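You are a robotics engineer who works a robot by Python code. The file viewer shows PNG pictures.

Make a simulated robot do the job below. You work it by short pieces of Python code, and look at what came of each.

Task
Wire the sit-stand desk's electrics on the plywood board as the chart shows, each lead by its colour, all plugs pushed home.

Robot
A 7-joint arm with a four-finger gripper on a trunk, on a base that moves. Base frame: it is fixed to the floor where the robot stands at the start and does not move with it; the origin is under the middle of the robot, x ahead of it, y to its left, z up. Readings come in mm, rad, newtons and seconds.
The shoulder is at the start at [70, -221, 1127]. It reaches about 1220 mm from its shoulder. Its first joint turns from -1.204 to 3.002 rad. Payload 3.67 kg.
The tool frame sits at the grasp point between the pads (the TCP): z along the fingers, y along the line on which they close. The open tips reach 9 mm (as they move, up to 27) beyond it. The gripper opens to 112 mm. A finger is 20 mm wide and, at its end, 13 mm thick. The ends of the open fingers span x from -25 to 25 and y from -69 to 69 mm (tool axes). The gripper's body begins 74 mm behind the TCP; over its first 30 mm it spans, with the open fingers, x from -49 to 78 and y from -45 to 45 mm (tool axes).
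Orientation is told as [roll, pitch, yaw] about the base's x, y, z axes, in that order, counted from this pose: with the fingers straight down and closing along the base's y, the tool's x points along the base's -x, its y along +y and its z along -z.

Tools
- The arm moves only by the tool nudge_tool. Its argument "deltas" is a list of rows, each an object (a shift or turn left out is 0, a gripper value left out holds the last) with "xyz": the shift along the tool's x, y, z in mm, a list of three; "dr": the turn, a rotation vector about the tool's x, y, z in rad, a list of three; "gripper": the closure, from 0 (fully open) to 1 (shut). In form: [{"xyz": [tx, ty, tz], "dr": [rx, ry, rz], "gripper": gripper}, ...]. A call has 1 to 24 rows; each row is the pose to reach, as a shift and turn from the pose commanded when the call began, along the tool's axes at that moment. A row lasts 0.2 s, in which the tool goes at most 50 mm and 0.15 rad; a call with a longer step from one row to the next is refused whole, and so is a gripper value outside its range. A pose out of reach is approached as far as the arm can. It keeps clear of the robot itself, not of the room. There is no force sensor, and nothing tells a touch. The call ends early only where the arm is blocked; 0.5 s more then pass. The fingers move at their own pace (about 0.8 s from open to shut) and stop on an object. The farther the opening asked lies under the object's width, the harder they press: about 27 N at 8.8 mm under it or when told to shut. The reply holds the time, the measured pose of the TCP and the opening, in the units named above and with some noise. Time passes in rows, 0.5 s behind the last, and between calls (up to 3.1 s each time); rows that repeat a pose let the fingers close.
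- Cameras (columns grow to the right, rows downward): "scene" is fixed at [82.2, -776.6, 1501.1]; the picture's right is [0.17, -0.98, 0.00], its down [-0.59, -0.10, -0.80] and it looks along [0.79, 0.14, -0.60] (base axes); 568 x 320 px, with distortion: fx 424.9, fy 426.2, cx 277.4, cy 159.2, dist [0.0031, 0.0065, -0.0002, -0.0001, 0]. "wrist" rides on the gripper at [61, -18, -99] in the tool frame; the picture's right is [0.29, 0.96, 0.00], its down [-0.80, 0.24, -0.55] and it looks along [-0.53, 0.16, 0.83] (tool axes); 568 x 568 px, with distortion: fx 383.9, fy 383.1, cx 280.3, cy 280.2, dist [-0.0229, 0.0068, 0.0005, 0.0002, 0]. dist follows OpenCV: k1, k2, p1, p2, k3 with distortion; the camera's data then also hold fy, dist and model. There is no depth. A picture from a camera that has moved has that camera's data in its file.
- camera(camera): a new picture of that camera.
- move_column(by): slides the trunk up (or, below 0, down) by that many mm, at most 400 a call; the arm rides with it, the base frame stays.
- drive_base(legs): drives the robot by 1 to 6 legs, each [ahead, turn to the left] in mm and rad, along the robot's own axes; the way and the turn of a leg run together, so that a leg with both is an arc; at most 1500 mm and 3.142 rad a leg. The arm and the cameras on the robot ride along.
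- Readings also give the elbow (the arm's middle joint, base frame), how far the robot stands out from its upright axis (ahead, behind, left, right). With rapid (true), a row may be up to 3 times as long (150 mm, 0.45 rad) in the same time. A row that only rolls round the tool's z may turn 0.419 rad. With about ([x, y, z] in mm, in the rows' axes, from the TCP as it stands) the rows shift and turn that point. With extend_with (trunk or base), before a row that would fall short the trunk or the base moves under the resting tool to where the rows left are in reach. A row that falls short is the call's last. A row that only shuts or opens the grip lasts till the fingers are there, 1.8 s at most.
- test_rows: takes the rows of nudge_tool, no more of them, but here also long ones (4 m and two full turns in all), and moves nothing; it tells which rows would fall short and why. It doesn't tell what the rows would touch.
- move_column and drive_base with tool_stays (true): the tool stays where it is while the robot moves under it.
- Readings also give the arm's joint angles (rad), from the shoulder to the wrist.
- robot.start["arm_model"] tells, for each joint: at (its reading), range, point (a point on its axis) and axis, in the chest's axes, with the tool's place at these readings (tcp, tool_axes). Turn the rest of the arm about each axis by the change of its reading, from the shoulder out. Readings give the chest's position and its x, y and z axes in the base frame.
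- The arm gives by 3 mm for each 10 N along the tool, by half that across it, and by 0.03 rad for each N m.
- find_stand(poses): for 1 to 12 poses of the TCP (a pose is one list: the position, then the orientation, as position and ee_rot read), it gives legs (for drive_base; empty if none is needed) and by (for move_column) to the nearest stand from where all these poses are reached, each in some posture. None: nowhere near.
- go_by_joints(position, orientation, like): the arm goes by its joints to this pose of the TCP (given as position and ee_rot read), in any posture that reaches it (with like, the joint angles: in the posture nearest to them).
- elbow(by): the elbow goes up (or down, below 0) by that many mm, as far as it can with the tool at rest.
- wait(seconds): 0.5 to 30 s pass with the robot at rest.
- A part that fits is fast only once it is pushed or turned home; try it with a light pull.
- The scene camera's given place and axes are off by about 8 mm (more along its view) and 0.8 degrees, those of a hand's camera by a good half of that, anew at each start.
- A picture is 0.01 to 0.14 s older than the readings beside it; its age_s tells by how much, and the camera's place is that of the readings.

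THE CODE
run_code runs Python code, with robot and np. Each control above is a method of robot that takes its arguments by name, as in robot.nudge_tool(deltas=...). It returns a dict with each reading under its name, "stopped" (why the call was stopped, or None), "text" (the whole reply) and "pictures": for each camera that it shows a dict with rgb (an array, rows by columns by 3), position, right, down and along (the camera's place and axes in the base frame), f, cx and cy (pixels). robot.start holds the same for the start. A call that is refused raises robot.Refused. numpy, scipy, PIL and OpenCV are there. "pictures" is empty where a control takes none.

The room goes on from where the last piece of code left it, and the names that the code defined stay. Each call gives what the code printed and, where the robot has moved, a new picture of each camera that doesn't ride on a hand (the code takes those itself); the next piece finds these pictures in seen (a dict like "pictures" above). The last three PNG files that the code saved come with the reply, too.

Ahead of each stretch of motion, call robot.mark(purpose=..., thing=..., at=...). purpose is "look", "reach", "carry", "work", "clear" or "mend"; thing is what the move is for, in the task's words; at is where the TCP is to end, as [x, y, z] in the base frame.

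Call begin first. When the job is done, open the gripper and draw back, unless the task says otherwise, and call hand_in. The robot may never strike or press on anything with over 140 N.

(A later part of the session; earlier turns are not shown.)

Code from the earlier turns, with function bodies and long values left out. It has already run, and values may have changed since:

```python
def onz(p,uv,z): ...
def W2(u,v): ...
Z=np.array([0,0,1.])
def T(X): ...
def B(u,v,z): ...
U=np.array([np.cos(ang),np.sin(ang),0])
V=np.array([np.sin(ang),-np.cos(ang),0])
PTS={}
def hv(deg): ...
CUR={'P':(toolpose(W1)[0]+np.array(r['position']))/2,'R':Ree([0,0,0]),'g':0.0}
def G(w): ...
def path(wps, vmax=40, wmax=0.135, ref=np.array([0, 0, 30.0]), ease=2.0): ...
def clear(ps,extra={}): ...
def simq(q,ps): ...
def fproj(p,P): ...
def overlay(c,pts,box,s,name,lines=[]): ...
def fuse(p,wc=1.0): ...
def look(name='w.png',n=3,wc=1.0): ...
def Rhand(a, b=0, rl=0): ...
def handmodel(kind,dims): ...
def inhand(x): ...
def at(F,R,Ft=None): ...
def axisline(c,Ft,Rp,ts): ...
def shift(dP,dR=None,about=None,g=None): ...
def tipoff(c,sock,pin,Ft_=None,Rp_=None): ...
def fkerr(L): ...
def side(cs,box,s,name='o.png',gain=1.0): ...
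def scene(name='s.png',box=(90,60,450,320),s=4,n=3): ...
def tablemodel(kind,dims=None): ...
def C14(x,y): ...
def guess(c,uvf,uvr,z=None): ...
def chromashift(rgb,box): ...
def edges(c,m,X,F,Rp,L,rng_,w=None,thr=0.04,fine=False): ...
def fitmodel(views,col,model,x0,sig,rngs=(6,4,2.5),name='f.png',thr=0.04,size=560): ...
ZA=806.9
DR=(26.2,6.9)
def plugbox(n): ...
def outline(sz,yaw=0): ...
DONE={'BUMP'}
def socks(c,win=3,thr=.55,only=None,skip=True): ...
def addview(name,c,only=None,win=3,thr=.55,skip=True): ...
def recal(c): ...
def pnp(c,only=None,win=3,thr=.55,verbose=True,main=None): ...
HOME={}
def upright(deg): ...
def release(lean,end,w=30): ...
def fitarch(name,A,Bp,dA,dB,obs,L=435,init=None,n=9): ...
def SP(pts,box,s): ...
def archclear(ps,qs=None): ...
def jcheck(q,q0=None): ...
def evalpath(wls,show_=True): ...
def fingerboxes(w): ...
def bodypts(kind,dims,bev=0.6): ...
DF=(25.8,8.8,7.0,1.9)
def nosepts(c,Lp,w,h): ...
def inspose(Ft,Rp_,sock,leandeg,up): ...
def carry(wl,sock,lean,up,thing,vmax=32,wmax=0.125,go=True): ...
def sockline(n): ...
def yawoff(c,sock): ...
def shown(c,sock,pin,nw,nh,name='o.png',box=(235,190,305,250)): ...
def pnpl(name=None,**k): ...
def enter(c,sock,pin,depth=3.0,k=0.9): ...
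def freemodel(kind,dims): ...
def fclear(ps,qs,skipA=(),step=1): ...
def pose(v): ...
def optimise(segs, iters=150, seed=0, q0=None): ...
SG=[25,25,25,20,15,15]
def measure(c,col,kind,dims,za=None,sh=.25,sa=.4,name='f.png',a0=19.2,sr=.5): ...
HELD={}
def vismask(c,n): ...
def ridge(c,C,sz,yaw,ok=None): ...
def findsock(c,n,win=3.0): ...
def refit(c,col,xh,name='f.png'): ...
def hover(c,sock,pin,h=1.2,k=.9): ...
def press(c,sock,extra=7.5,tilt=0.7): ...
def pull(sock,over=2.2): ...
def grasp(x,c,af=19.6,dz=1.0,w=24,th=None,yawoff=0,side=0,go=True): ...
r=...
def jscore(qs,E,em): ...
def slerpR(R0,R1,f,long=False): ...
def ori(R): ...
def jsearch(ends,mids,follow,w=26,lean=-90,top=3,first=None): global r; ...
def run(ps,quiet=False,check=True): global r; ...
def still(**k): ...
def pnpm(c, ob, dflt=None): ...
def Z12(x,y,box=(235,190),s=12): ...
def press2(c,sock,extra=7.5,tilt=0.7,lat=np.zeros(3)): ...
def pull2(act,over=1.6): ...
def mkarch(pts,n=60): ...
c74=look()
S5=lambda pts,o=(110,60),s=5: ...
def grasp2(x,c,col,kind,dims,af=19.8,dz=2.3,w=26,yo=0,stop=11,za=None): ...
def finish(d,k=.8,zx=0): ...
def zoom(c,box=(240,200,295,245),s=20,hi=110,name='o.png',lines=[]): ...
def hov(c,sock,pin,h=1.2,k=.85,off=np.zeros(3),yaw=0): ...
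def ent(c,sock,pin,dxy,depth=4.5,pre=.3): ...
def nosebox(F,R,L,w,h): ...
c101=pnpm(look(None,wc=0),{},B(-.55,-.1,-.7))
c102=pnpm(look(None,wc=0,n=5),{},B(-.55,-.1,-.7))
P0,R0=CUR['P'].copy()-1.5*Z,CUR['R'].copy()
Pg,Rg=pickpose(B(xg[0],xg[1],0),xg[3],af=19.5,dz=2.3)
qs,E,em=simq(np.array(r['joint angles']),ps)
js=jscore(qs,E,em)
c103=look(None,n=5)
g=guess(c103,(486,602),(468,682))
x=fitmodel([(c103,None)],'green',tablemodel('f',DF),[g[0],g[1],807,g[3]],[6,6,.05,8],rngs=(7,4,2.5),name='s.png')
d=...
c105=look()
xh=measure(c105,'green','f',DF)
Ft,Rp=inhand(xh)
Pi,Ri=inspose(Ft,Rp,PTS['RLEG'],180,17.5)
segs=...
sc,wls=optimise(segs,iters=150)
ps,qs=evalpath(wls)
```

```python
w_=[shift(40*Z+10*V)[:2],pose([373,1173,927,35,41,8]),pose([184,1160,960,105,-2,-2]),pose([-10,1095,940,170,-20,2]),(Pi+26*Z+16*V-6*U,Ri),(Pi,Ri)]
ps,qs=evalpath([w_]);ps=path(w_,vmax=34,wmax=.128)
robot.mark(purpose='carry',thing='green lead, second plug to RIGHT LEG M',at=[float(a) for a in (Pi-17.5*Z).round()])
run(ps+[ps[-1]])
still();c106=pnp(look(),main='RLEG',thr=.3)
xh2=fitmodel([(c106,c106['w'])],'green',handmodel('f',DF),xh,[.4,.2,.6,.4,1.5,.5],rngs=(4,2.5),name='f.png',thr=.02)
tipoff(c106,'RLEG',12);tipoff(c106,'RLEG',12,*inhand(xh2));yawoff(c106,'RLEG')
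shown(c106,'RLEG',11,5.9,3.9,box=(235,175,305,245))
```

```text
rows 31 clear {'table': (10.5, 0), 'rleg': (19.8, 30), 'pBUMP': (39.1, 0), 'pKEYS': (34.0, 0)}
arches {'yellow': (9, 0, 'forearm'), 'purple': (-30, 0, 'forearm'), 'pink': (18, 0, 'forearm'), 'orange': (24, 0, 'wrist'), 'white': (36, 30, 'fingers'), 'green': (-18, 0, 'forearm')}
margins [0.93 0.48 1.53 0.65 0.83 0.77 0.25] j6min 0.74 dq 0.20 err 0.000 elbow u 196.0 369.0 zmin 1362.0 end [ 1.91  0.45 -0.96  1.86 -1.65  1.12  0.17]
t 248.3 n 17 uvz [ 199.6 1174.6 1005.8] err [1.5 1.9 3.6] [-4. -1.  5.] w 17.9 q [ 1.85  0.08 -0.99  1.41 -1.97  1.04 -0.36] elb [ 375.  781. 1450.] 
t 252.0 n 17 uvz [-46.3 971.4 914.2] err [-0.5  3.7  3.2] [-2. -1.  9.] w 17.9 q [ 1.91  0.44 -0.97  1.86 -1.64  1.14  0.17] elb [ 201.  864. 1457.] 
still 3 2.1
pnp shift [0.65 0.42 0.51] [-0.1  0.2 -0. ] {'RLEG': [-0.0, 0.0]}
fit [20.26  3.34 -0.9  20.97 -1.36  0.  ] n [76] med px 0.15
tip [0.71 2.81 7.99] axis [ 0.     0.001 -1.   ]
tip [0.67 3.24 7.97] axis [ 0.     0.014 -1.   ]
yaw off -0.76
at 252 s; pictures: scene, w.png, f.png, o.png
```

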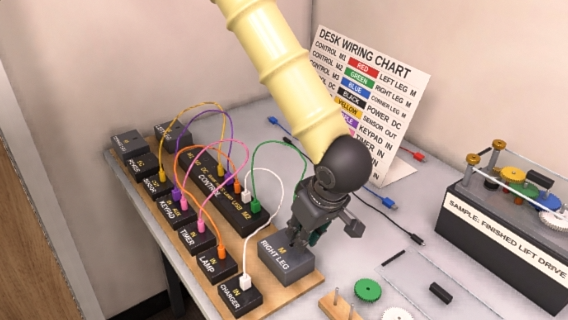

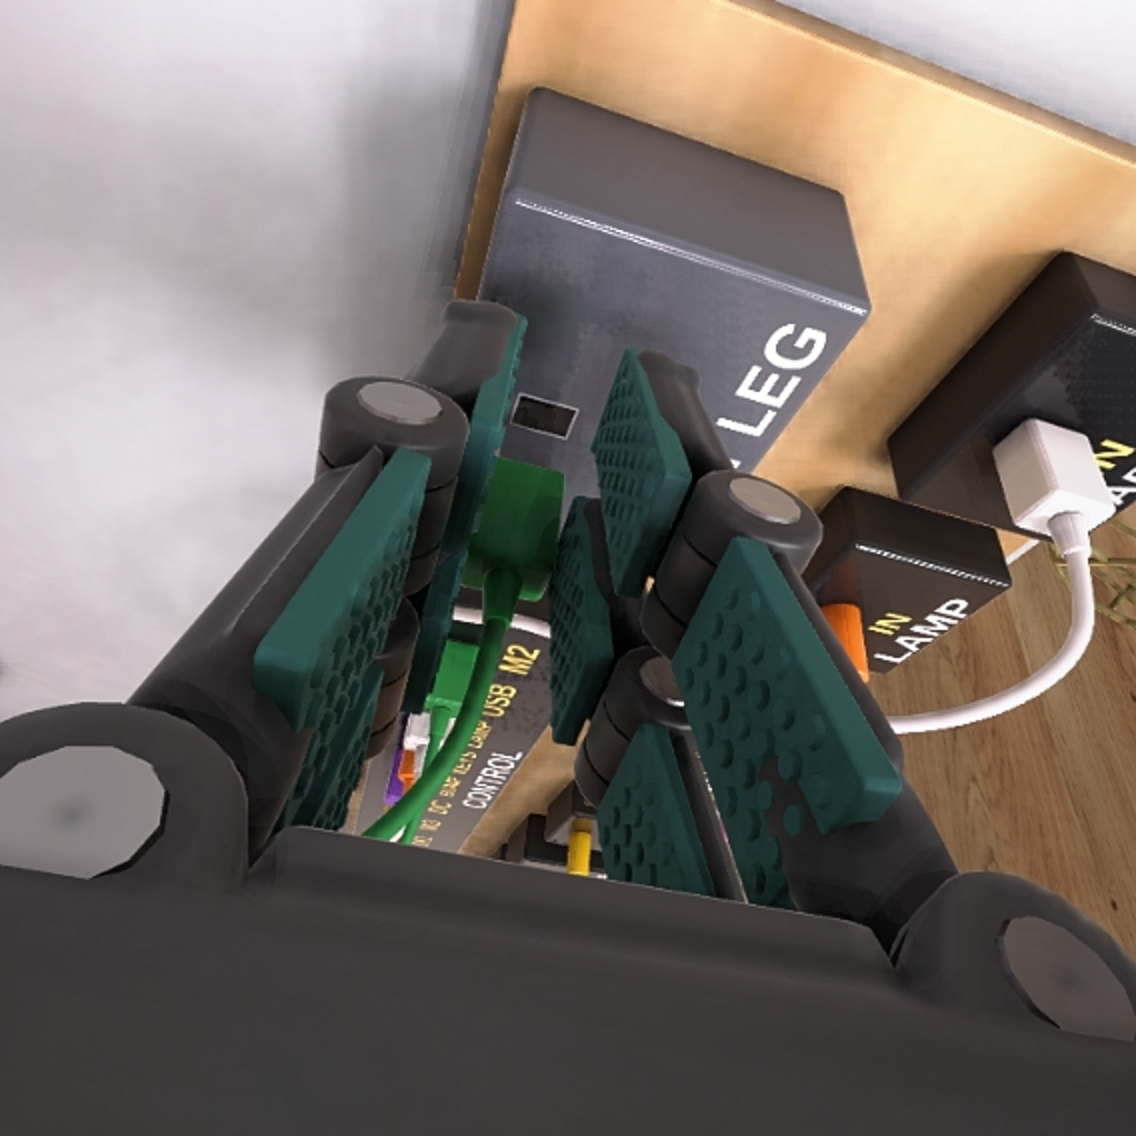

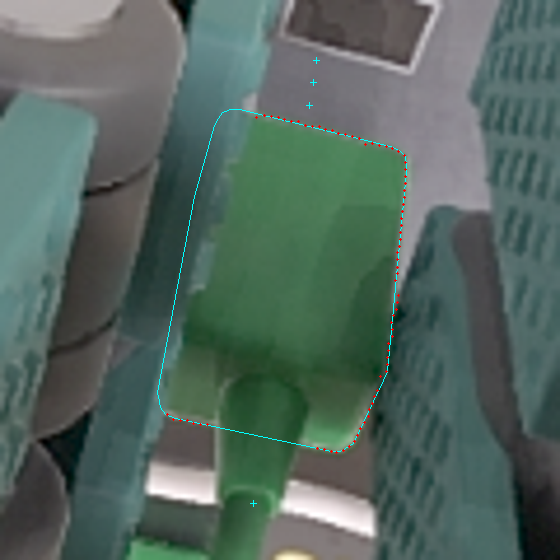

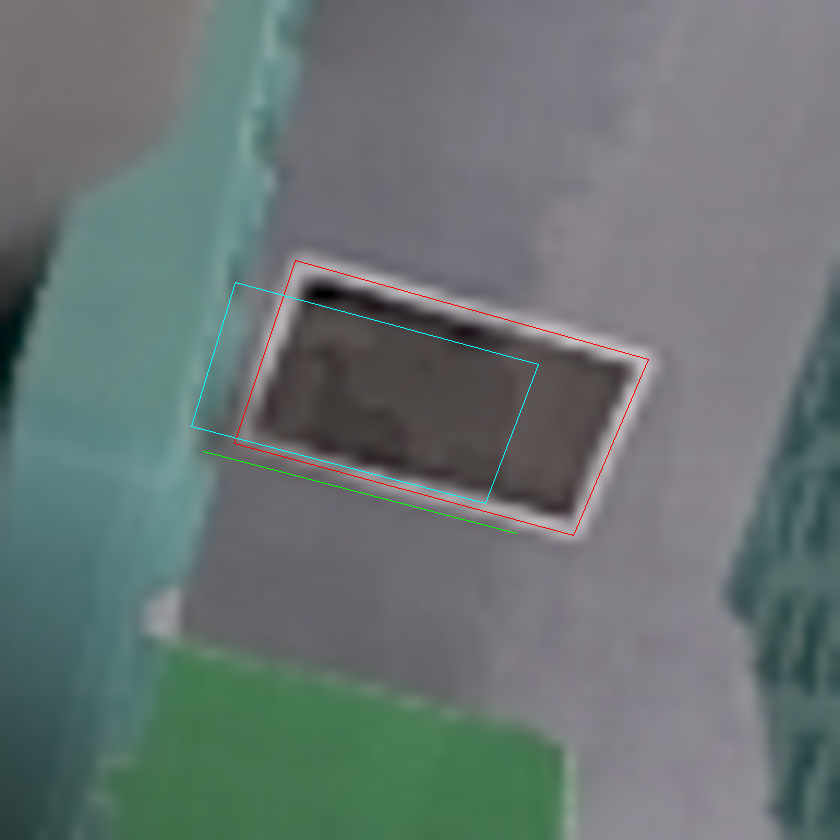

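```python
xh=xh2;Ft,Rp=inhand(xh)
robot.mark(purpose='work',thing='green plug into RIGHT LEG M',at=[float(a) for a in inspose(Ft,Rp,PTS['RLEG'],180,0)[0].round()])
def hov(c,sock,pin,h=1.2,k=.85,off=np.zeros(3),yaw=0,thr=.55):
    X,ax=tipoff(c,sock,pin);dxy=(off-X)*[1,1,0]*k;dz=X[2]-h;tp=Ft+pin*Rp[:,0];dr=np.radians(yaw)*Z
    run([shift(dxy*.8-dz*.45*Z,dr*.7,tp),shift(dxy-dz*Z,dr,tp)])
    still();c2=pnp(look(None),main=sock,thr=thr);X,ax=tipoff(c2,sock,pin);return c2,X
c107,X=hov(c106,'RLEG',12,h=1.8,k=1.0,off=B(-.1,0,0),yaw=-.5,thr=.3);yawoff(c107,'RLEG')
shown(c107,'RLEG',11,5.9,3.9,box=(235,175,305,245))
```

```text
tip [0.67 3.24 7.97] axis [ 0.     0.014 -1.   ]
t 253.1 n 2 uvz [-47.2 967.5 908.5] err [-0.7  3.3  3.6] [ 1.  2. 10.] w 17.9 q [ 1.9   0.45 -0.96  1.86 -1.64  1.14  0.16] elb [ 198.  865. 1453.] 
still 2 2.0
no sockets
tip [-1.09 -1.06  1.21] axis [ 0.001  0.011 -1.   ]
yaw off -0.44
at 253 s; pictures: scene, o.png
```

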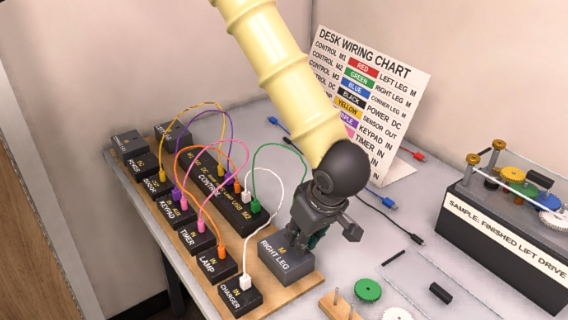

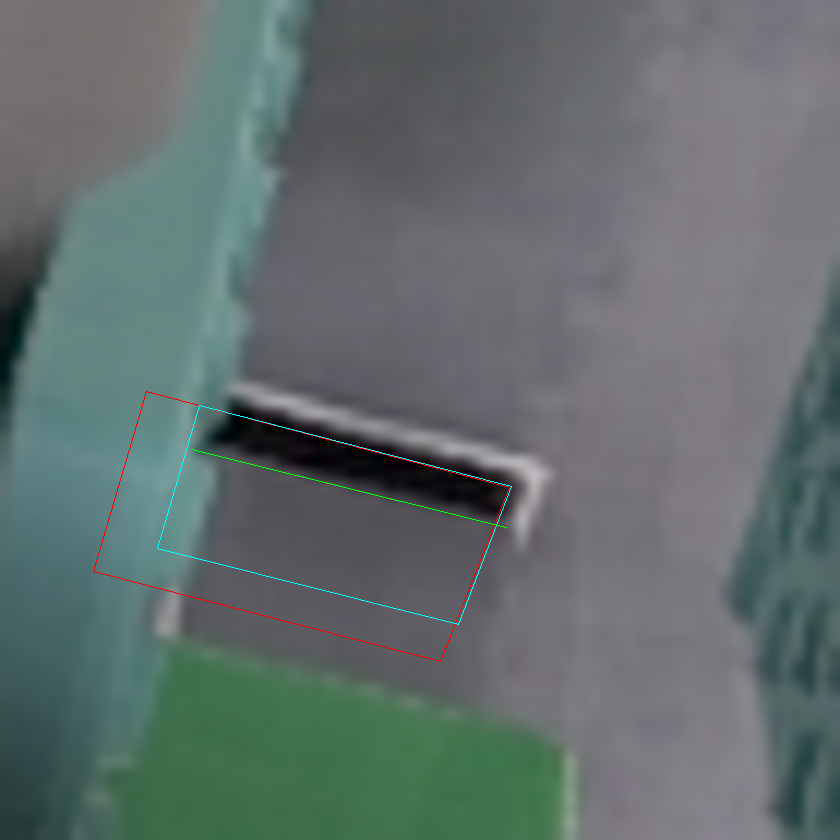

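```python
def pnpc(c,sock,dz12,dflt=None): return pnpm(c,{sock:fproj(c,PTS[sock])+np.array(dz12)/12.},dflt)
c107m=pnpc(c107,'RLEG',(31,-16),B(.65,.42,.51));X,ax=tipoff(c107m,'RLEG',12)
shown(c107m,'RLEG',11,5.9,3.9,box=(235,175,305,245),name='f.png')
if np.hypot(*T(X)[:2])<.5:
    c108,X=ent(c107m,'RLEG',12,-X*[1,1,0]*.6,depth=5)
    side([c107,c108],(235,170,315,280),8,gain=1.3)
```

```text
tip [-0.37 -0.11  1.72] axis [ 0.001  0.011 -1.   ]
tip [-0.37 -0.11  1.72] axis [ 0.001  0.011 -1.   ]
t 254.2 n 4 uvz [-45.9 967.8 903.6] err [0.4 3.5 5.5] [-5.  5.  6.] w 17.9 q [ 1.9   0.45 -0.95  1.86 -1.62  1.13  0.15] elb [ 197.  865. 1455.] 
still 2 2.8
pnp shift [-0.34 -0.12 -0.36] [ 0.  -0.1  0. ] {'RLEG': [0.0, -0.1]}
tip [-0.02  0.34 -2.  ] axis [ 0.004  0.018 -1.   ]
at 254 s; pictures: scene, f.png, o.png
```

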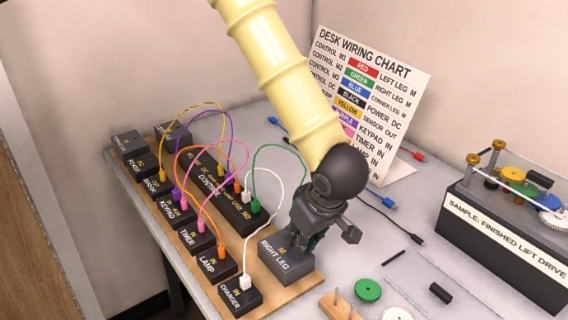

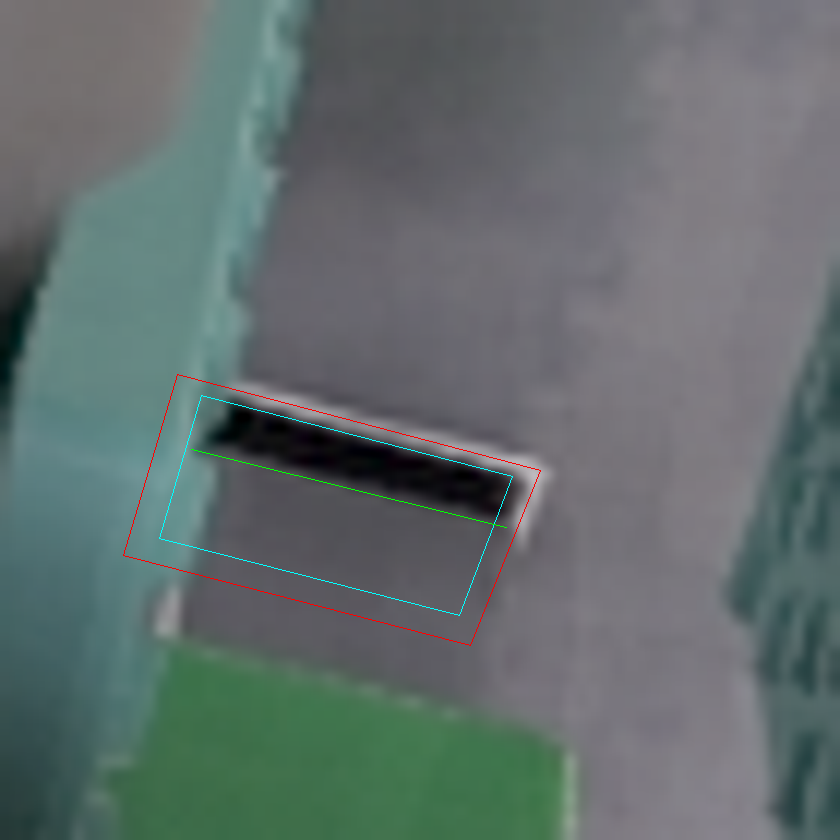

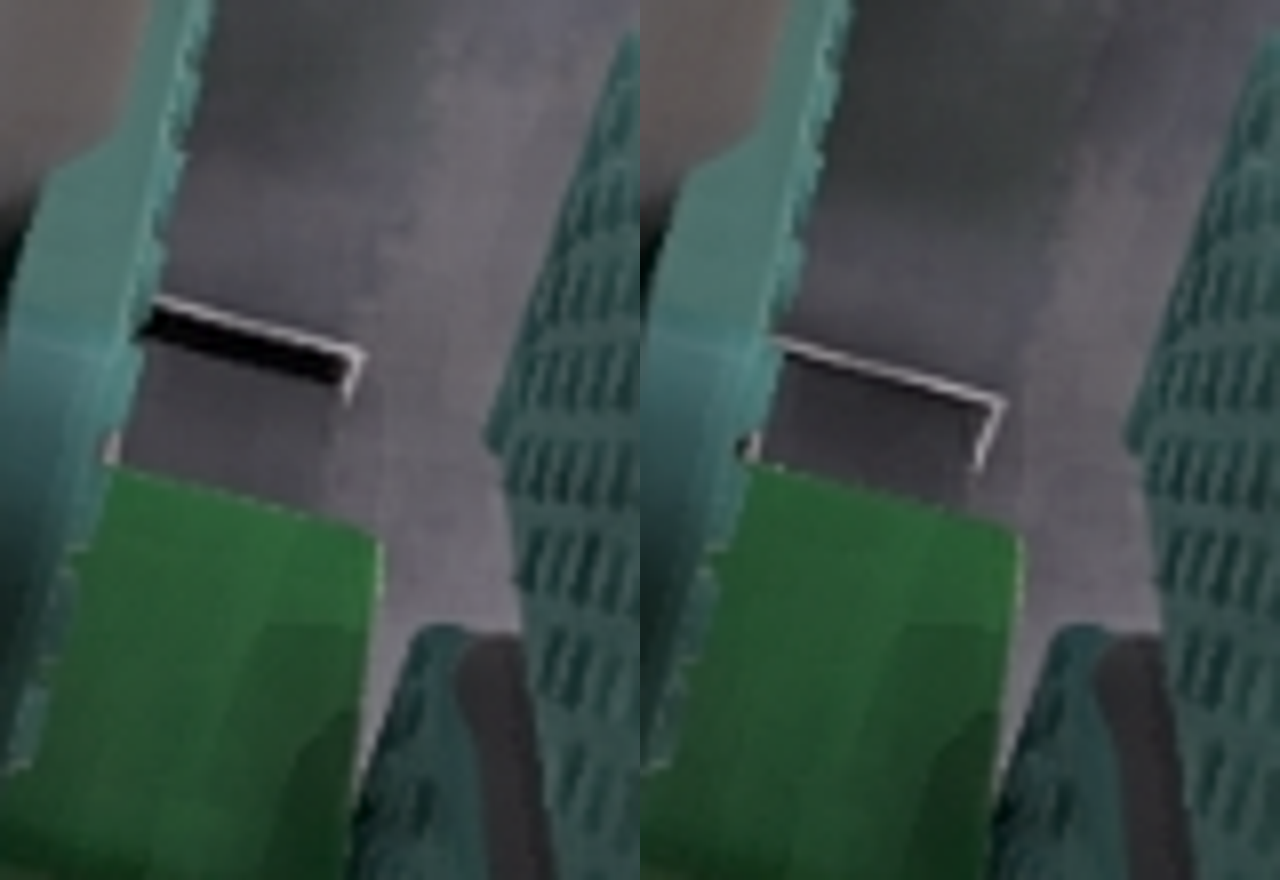

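```python
press2(c108,'RLEG',extra=10.5,tilt=0.9)
still();c109=pnpm(look(None,wc=0),{},B(-.3,-.1,-.3));tipoff(c109,'RLEG',0);clear([(c109['Pt'],c109['Rt'],G(18))])
side([c108,c109],(225,140,335,300),6,gain=1.4)
```

```text
tip [-0.07  0.12 10.  ] axis [ 0.004  0.018 -1.   ]
t 255.2 n 5 uvz [-46.1 967.6 893.8] err [-0.4  3.3 10.4] [-3. 17.  1.] w 17.9 q [ 1.88  0.46 -0.94  1.85 -1.61  1.12  0.16] elb [ 196.  870. 1444.] 
still 1 2.1
tip [-0.25  1.15 -0.03] axis [ 0.     0.015 -1.   ]
rows 1 clear {'rleg': (2.3, 0)}
at 255 s; pictures: scene, o.png
```

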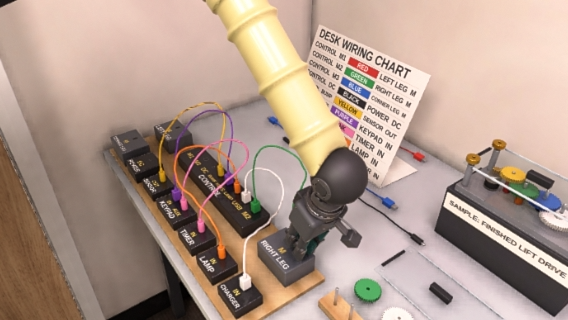

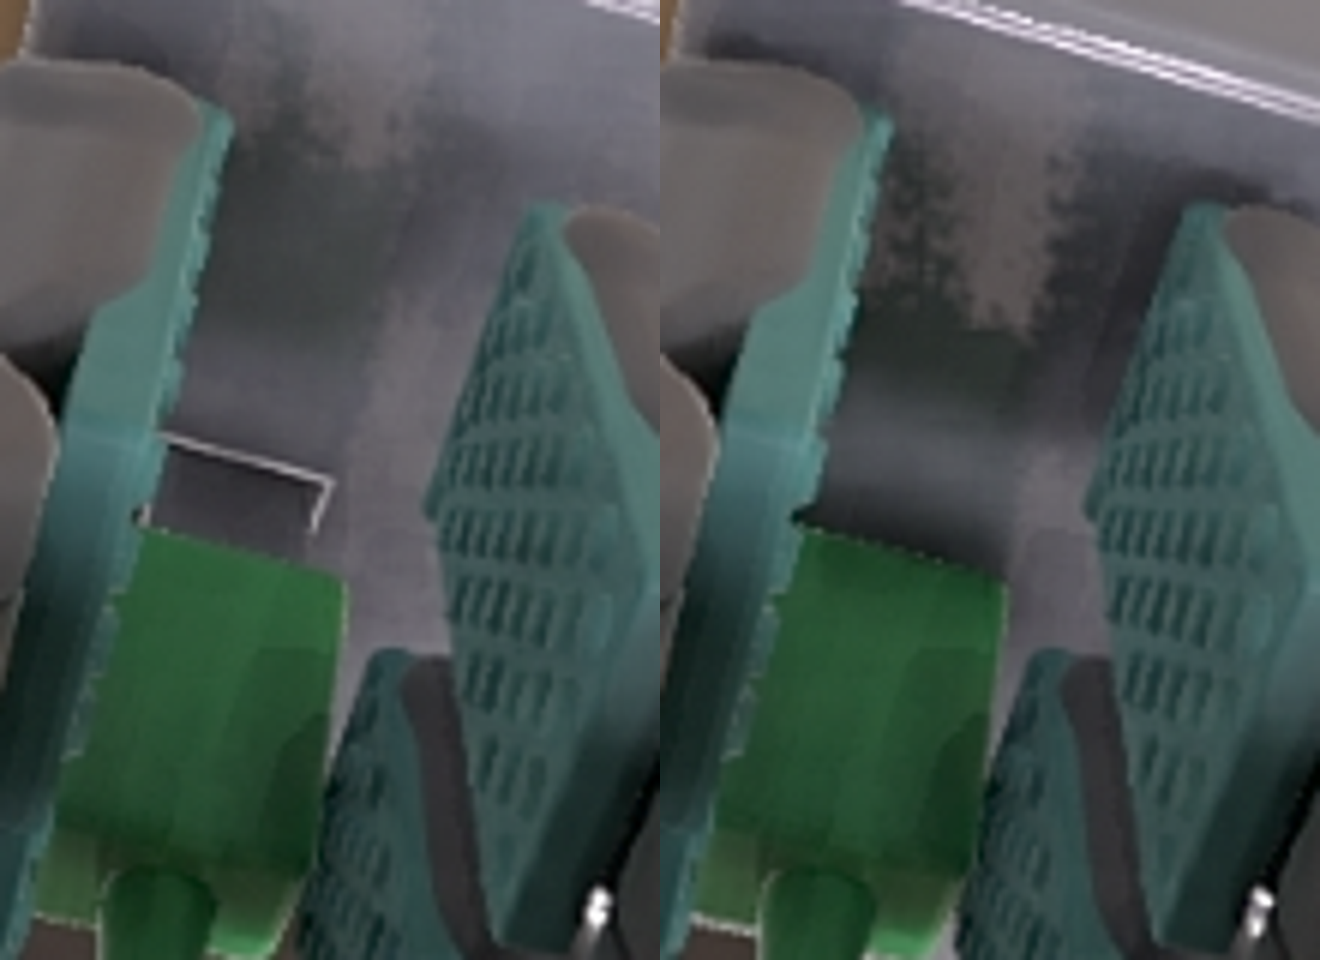

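```python
pull2(r['position'][2],1.3)
still();c110=pnpm(look(None,wc=0),{},B(-.3,-.1,-.3));tipoff(c110,'RLEG',0)
side([c109,c110],(235,130,335,260),7,gain=1.4)
p=scene('s.png',(230,90,470,270),6,n=8)
```

```text
t 256.1 n 2 uvz [-43.7 967.5 895.1] err [2.6 3.2 0.5] [ 2. -8.  2.] w 17.9 q [ 1.88  0.45 -0.94  1.86 -1.62  1.12  0.17] elb [ 201.  867. 1447.] 
still 1 2.9
tip [0.78 0.11 0.92] axis [-0.01  0.01 -1.  ]
at 256 s; pictures: scene, o.png, s.png
```

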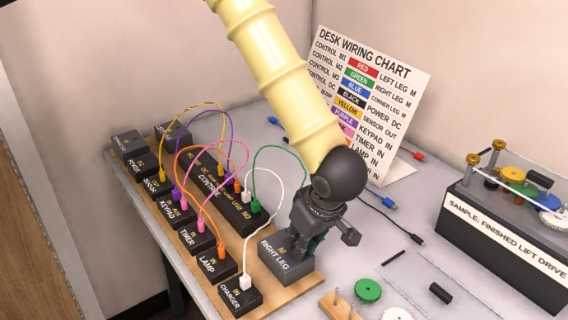

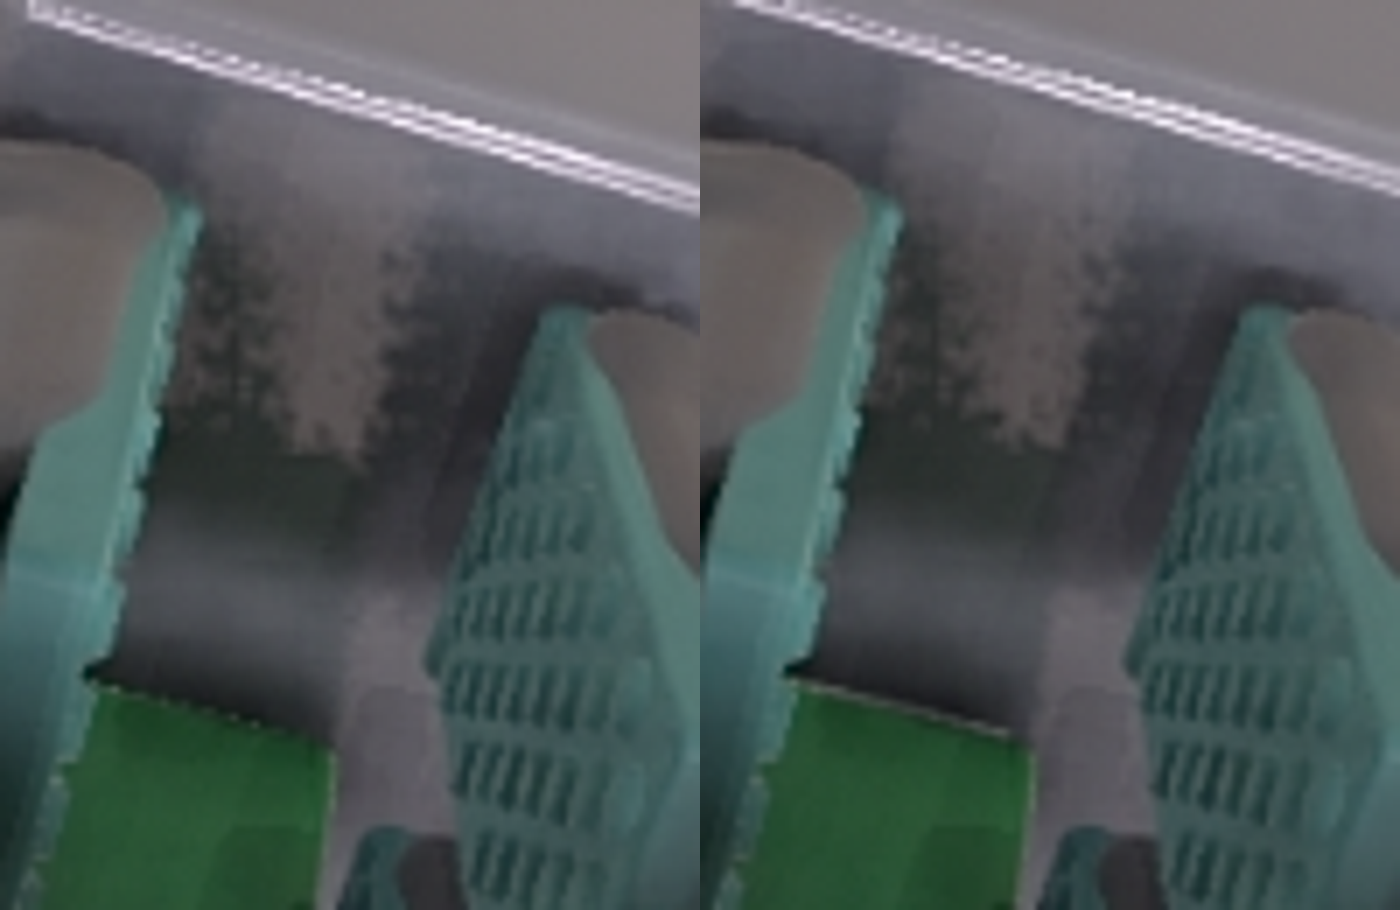

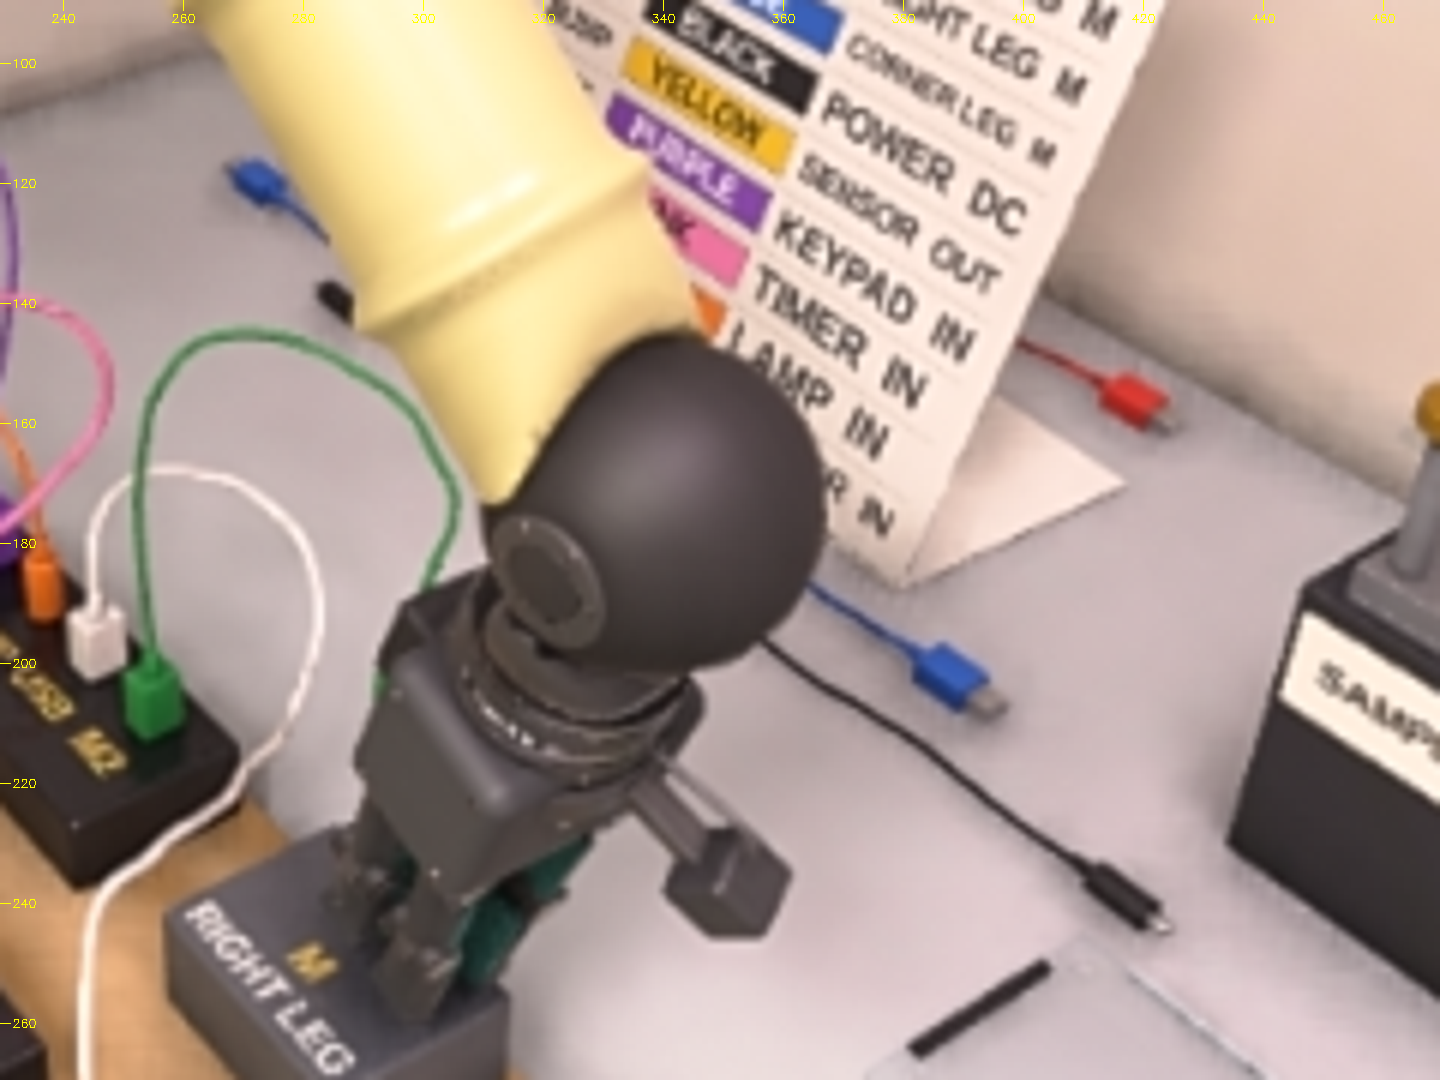

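```python
D_=CUR['P'][2]-880.6;HOME['tilt']=1.1;HOME['lat']=-.3*U
run([shift(-z*D_*Z+z*HOME['lat'],upright(1.1*min(1,1.5*z)),Ft) for z in (.35,.7,1)])
still();c111=pnpm(look(None,wc=0,n=5),{},B(-.3,-.1,-.3));tipoff(c111,'RLEG',0);clear([(c111['Pt'],c111['Rt'],G(18))])
side([c109,c110,c111],(240,130,310,250),7,gain=1.4)
```

```text
t 257.1 n 3 uvz [-46.6 967.2 893.9] err [-0.8  2.9 12.7] [-5. 26.  2.] w 17.9 q [ 1.88  0.46 -0.93  1.85 -1.61  1.13  0.16] elb [ 195.  871. 1444.] 
still 5 6.8
tip [-0.33 -0.36 -0.2 ] axis [ 0.007  0.018 -1.   ]
rows 1 clear {'rleg': (1.8, 0)}
at 257 s; pictures: scene, o.png
```

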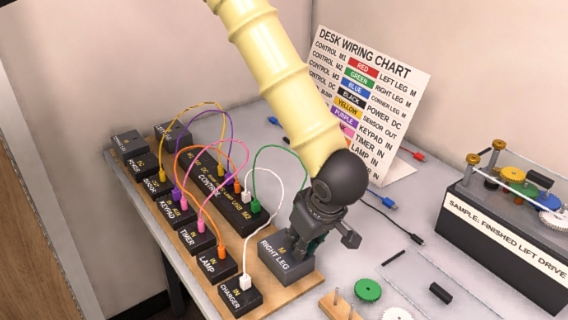

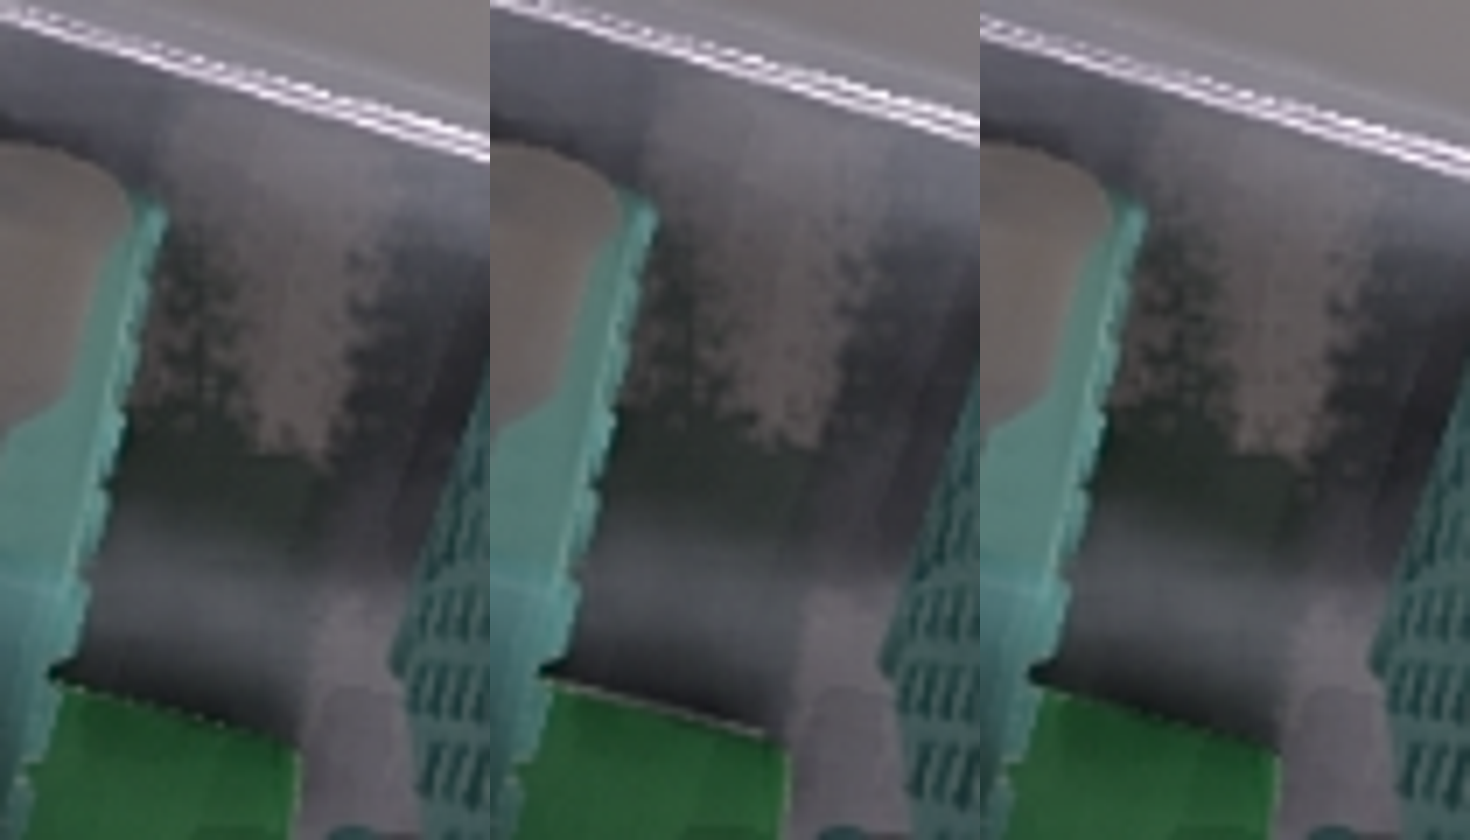

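```python
HOME['lat']=0.4*U
pull2(r['position'][2],1.2)
still();c112=pnpm(look(None,wc=0,n=5),{},B(-.3,-.1,-.3));tipoff(c112,'RLEG',0)
side([c110,c111,c112],(240,130,310,250),7,gain=1.4)
side([c101,c102,c109,c110,c111,c112],(250,220,280,245),8,gain=2,name='f.png')
```

```text
t 258.0 n 2 uvz [-45.5 967.6 894.6] err [1.5 3.4 0.1] [ 2. -9.  7.] w 17.9 q [ 1.88  0.45 -0.94  1.86 -1.62  1.12  0.16] elb [ 203.  866. 1446.] 
still 1 3.6
tip [-0.87  0.43  0.32] axis [-0.01  0.01 -1.  ]
at 258 s; pictures: scene, o.png, f.png
```

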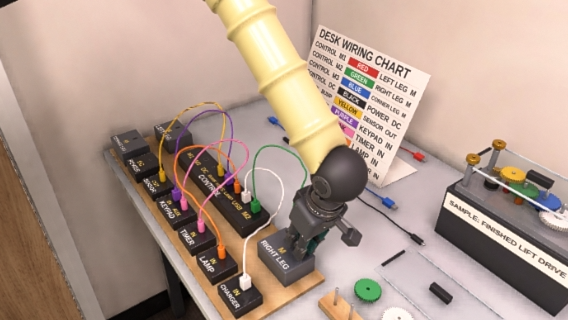

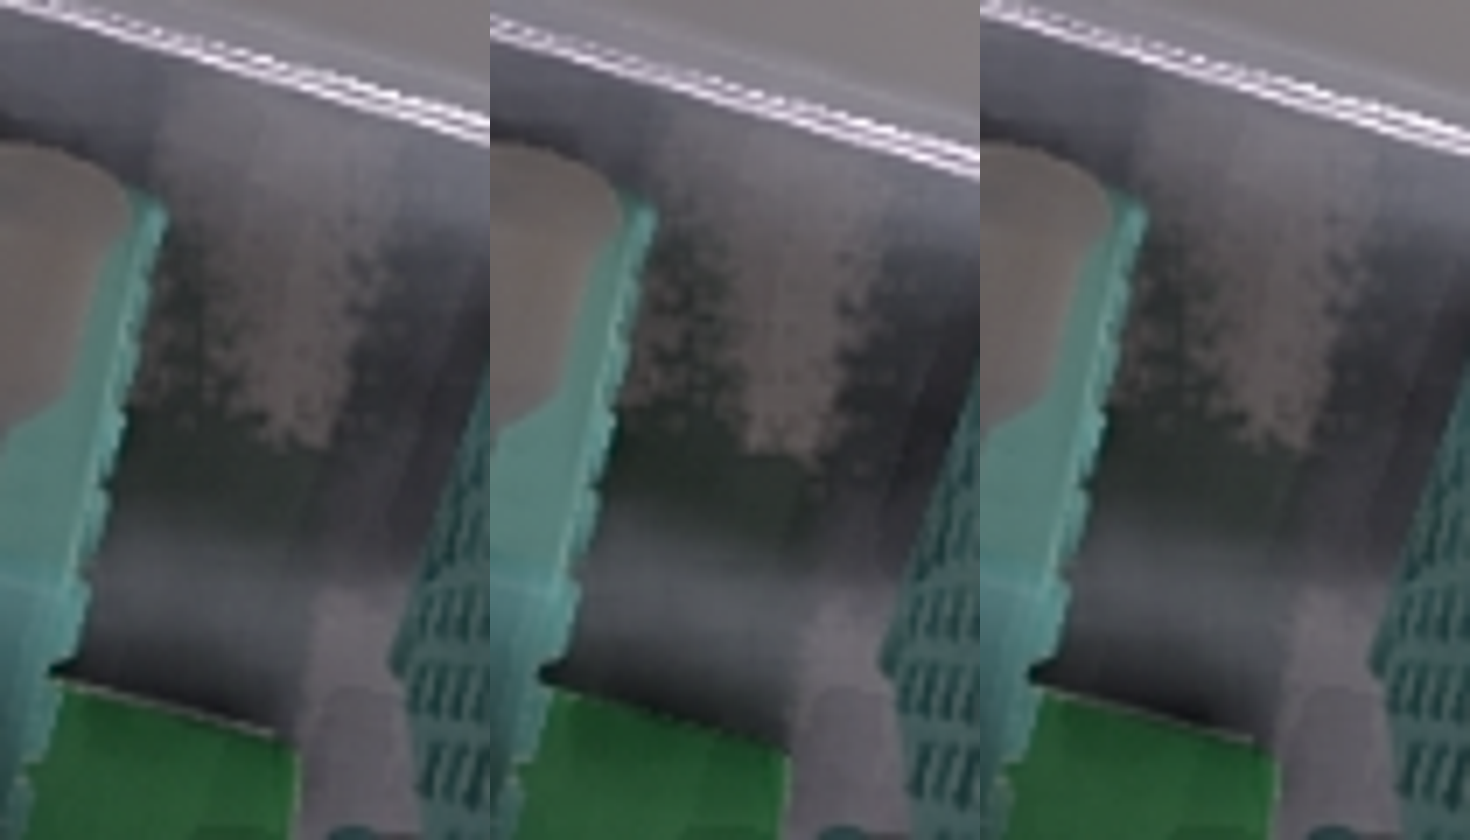

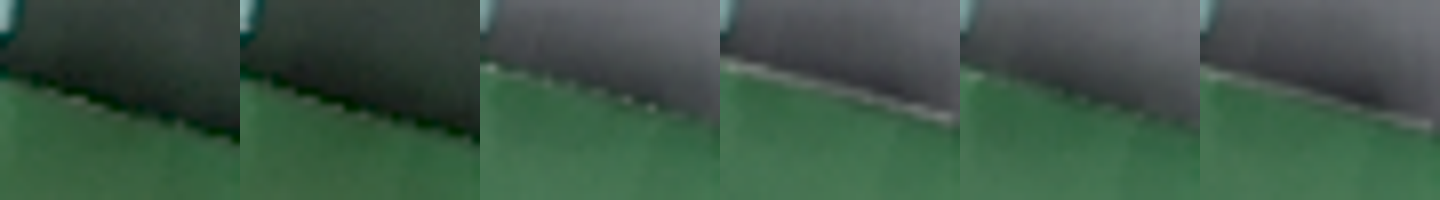

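```python
DONE.add('RLEG');plugbox('RLEG');HELD.clear()
p=scene('s.png',(230,90,470,270),6,n=6)
gp=S5([(150,640),(140,540),(143,440),(165,375),(205,342),(255,332),(320,348),(385,385),(430,435),(455,495),(448,545),(430,585)],o=(230,90),s=6)
gw=[W2(*q) for q in [(492,650),(470,730),(430,790),(375,835)]]
for init in ([B(125,1000,950),B(120,1070,970),B(60,1100,960),B(10,1050,950),B(-10,990,940)],[B(120,980,970),B(90,1020,1030),B(40,1030,1040),B(0,1000,1000),B(-15,975,950)]):
    fitarch('green',PTS['M2']+35*Z,PTS['RLEG']+35*Z,Z,Z,[(p,gp),(c106,gw)],init=init)
g=T(onz(c105,W2(1003,795),807));print(g)
xb=fitmodel([(c105,c105['w']),(p,None)][:1],'black',tablemodel('r',DR),[g[0],g[1],ZA,0],[6,6,.05,5],rngs=(7,4,2.5))
g=T(onz(c105,W2(822,372),807));print(g)
xbl=fitmodel([(c105,c105['w'])],'blue',tablemodel('f',DF),[g[0],g[1],807,0],[6,6,.05,8],rngs=(7,4,2.5),name='o.png')
print('chart base',[T(onz(c105,W2(*q),800)).round() for q in [(974,422),(1130,640)]],[T(onz(c103,W2(*q),800)).round() for q in [(873,525),(1130,965)]],T(onz(p,(379.5,188),800)).round(),T(onz(c74,W2(104,442),800)).round())
```

```text
green [[119.0, 968.0, 883.0], [137.0, 978.0, 911.0], [160.0, 994.0, 935.0], [158.0, 1005.0, 969.0], [135.0, 1012.0, 998.0], [102.0, 1017.0, 1014.0], [63.0, 1020.0, 1021.0], [26.0, 1018.0, 1018.0], [-2.0, 1005.0, 1001.0], [-17.0, 987.0, 971.0], [-19.0, 973.0, 935.0], [-16.0, 968.0, 897.0]] cost 65.0
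green [[119.0, 968.0, 883.0], [137.0, 978.0, 911.0], [160.0, 994.0, 935.0], [158.0, 1005.0, 969.0], [135.0, 1012.0, 998.0], [102.0, 1016.0, 1015.0], [63.0, 1019.0, 1021.0], [26.0, 1017.0, 1018.0], [-3.0, 1005.0, 1001.0], [-17.0, 987.0, 971.0], [-19.0, 973.0, 935.0], [-16.0, 968.0, 897.0]] cost 65.0
[ 371.081 1231.131  807.   ]
fit [ 372.76 1228.85  806.9     0.58] n [63] med px 0.04
[ 487.036 1261.356  807.   ]
fit [ 490.78 1261.3   806.98   -0.16] n [96] med px 0.27
chart base [array([ 468., 1316.,  800.]), array([ 391., 1310.,  800.])] [array([ 467., 1315.,  800.]), array([ 317., 1305.,  800.])] [  47. 1296.  800.] [  50. 1295.  800.]
at 258 s; pictures: s.png, f.png, o.png
```

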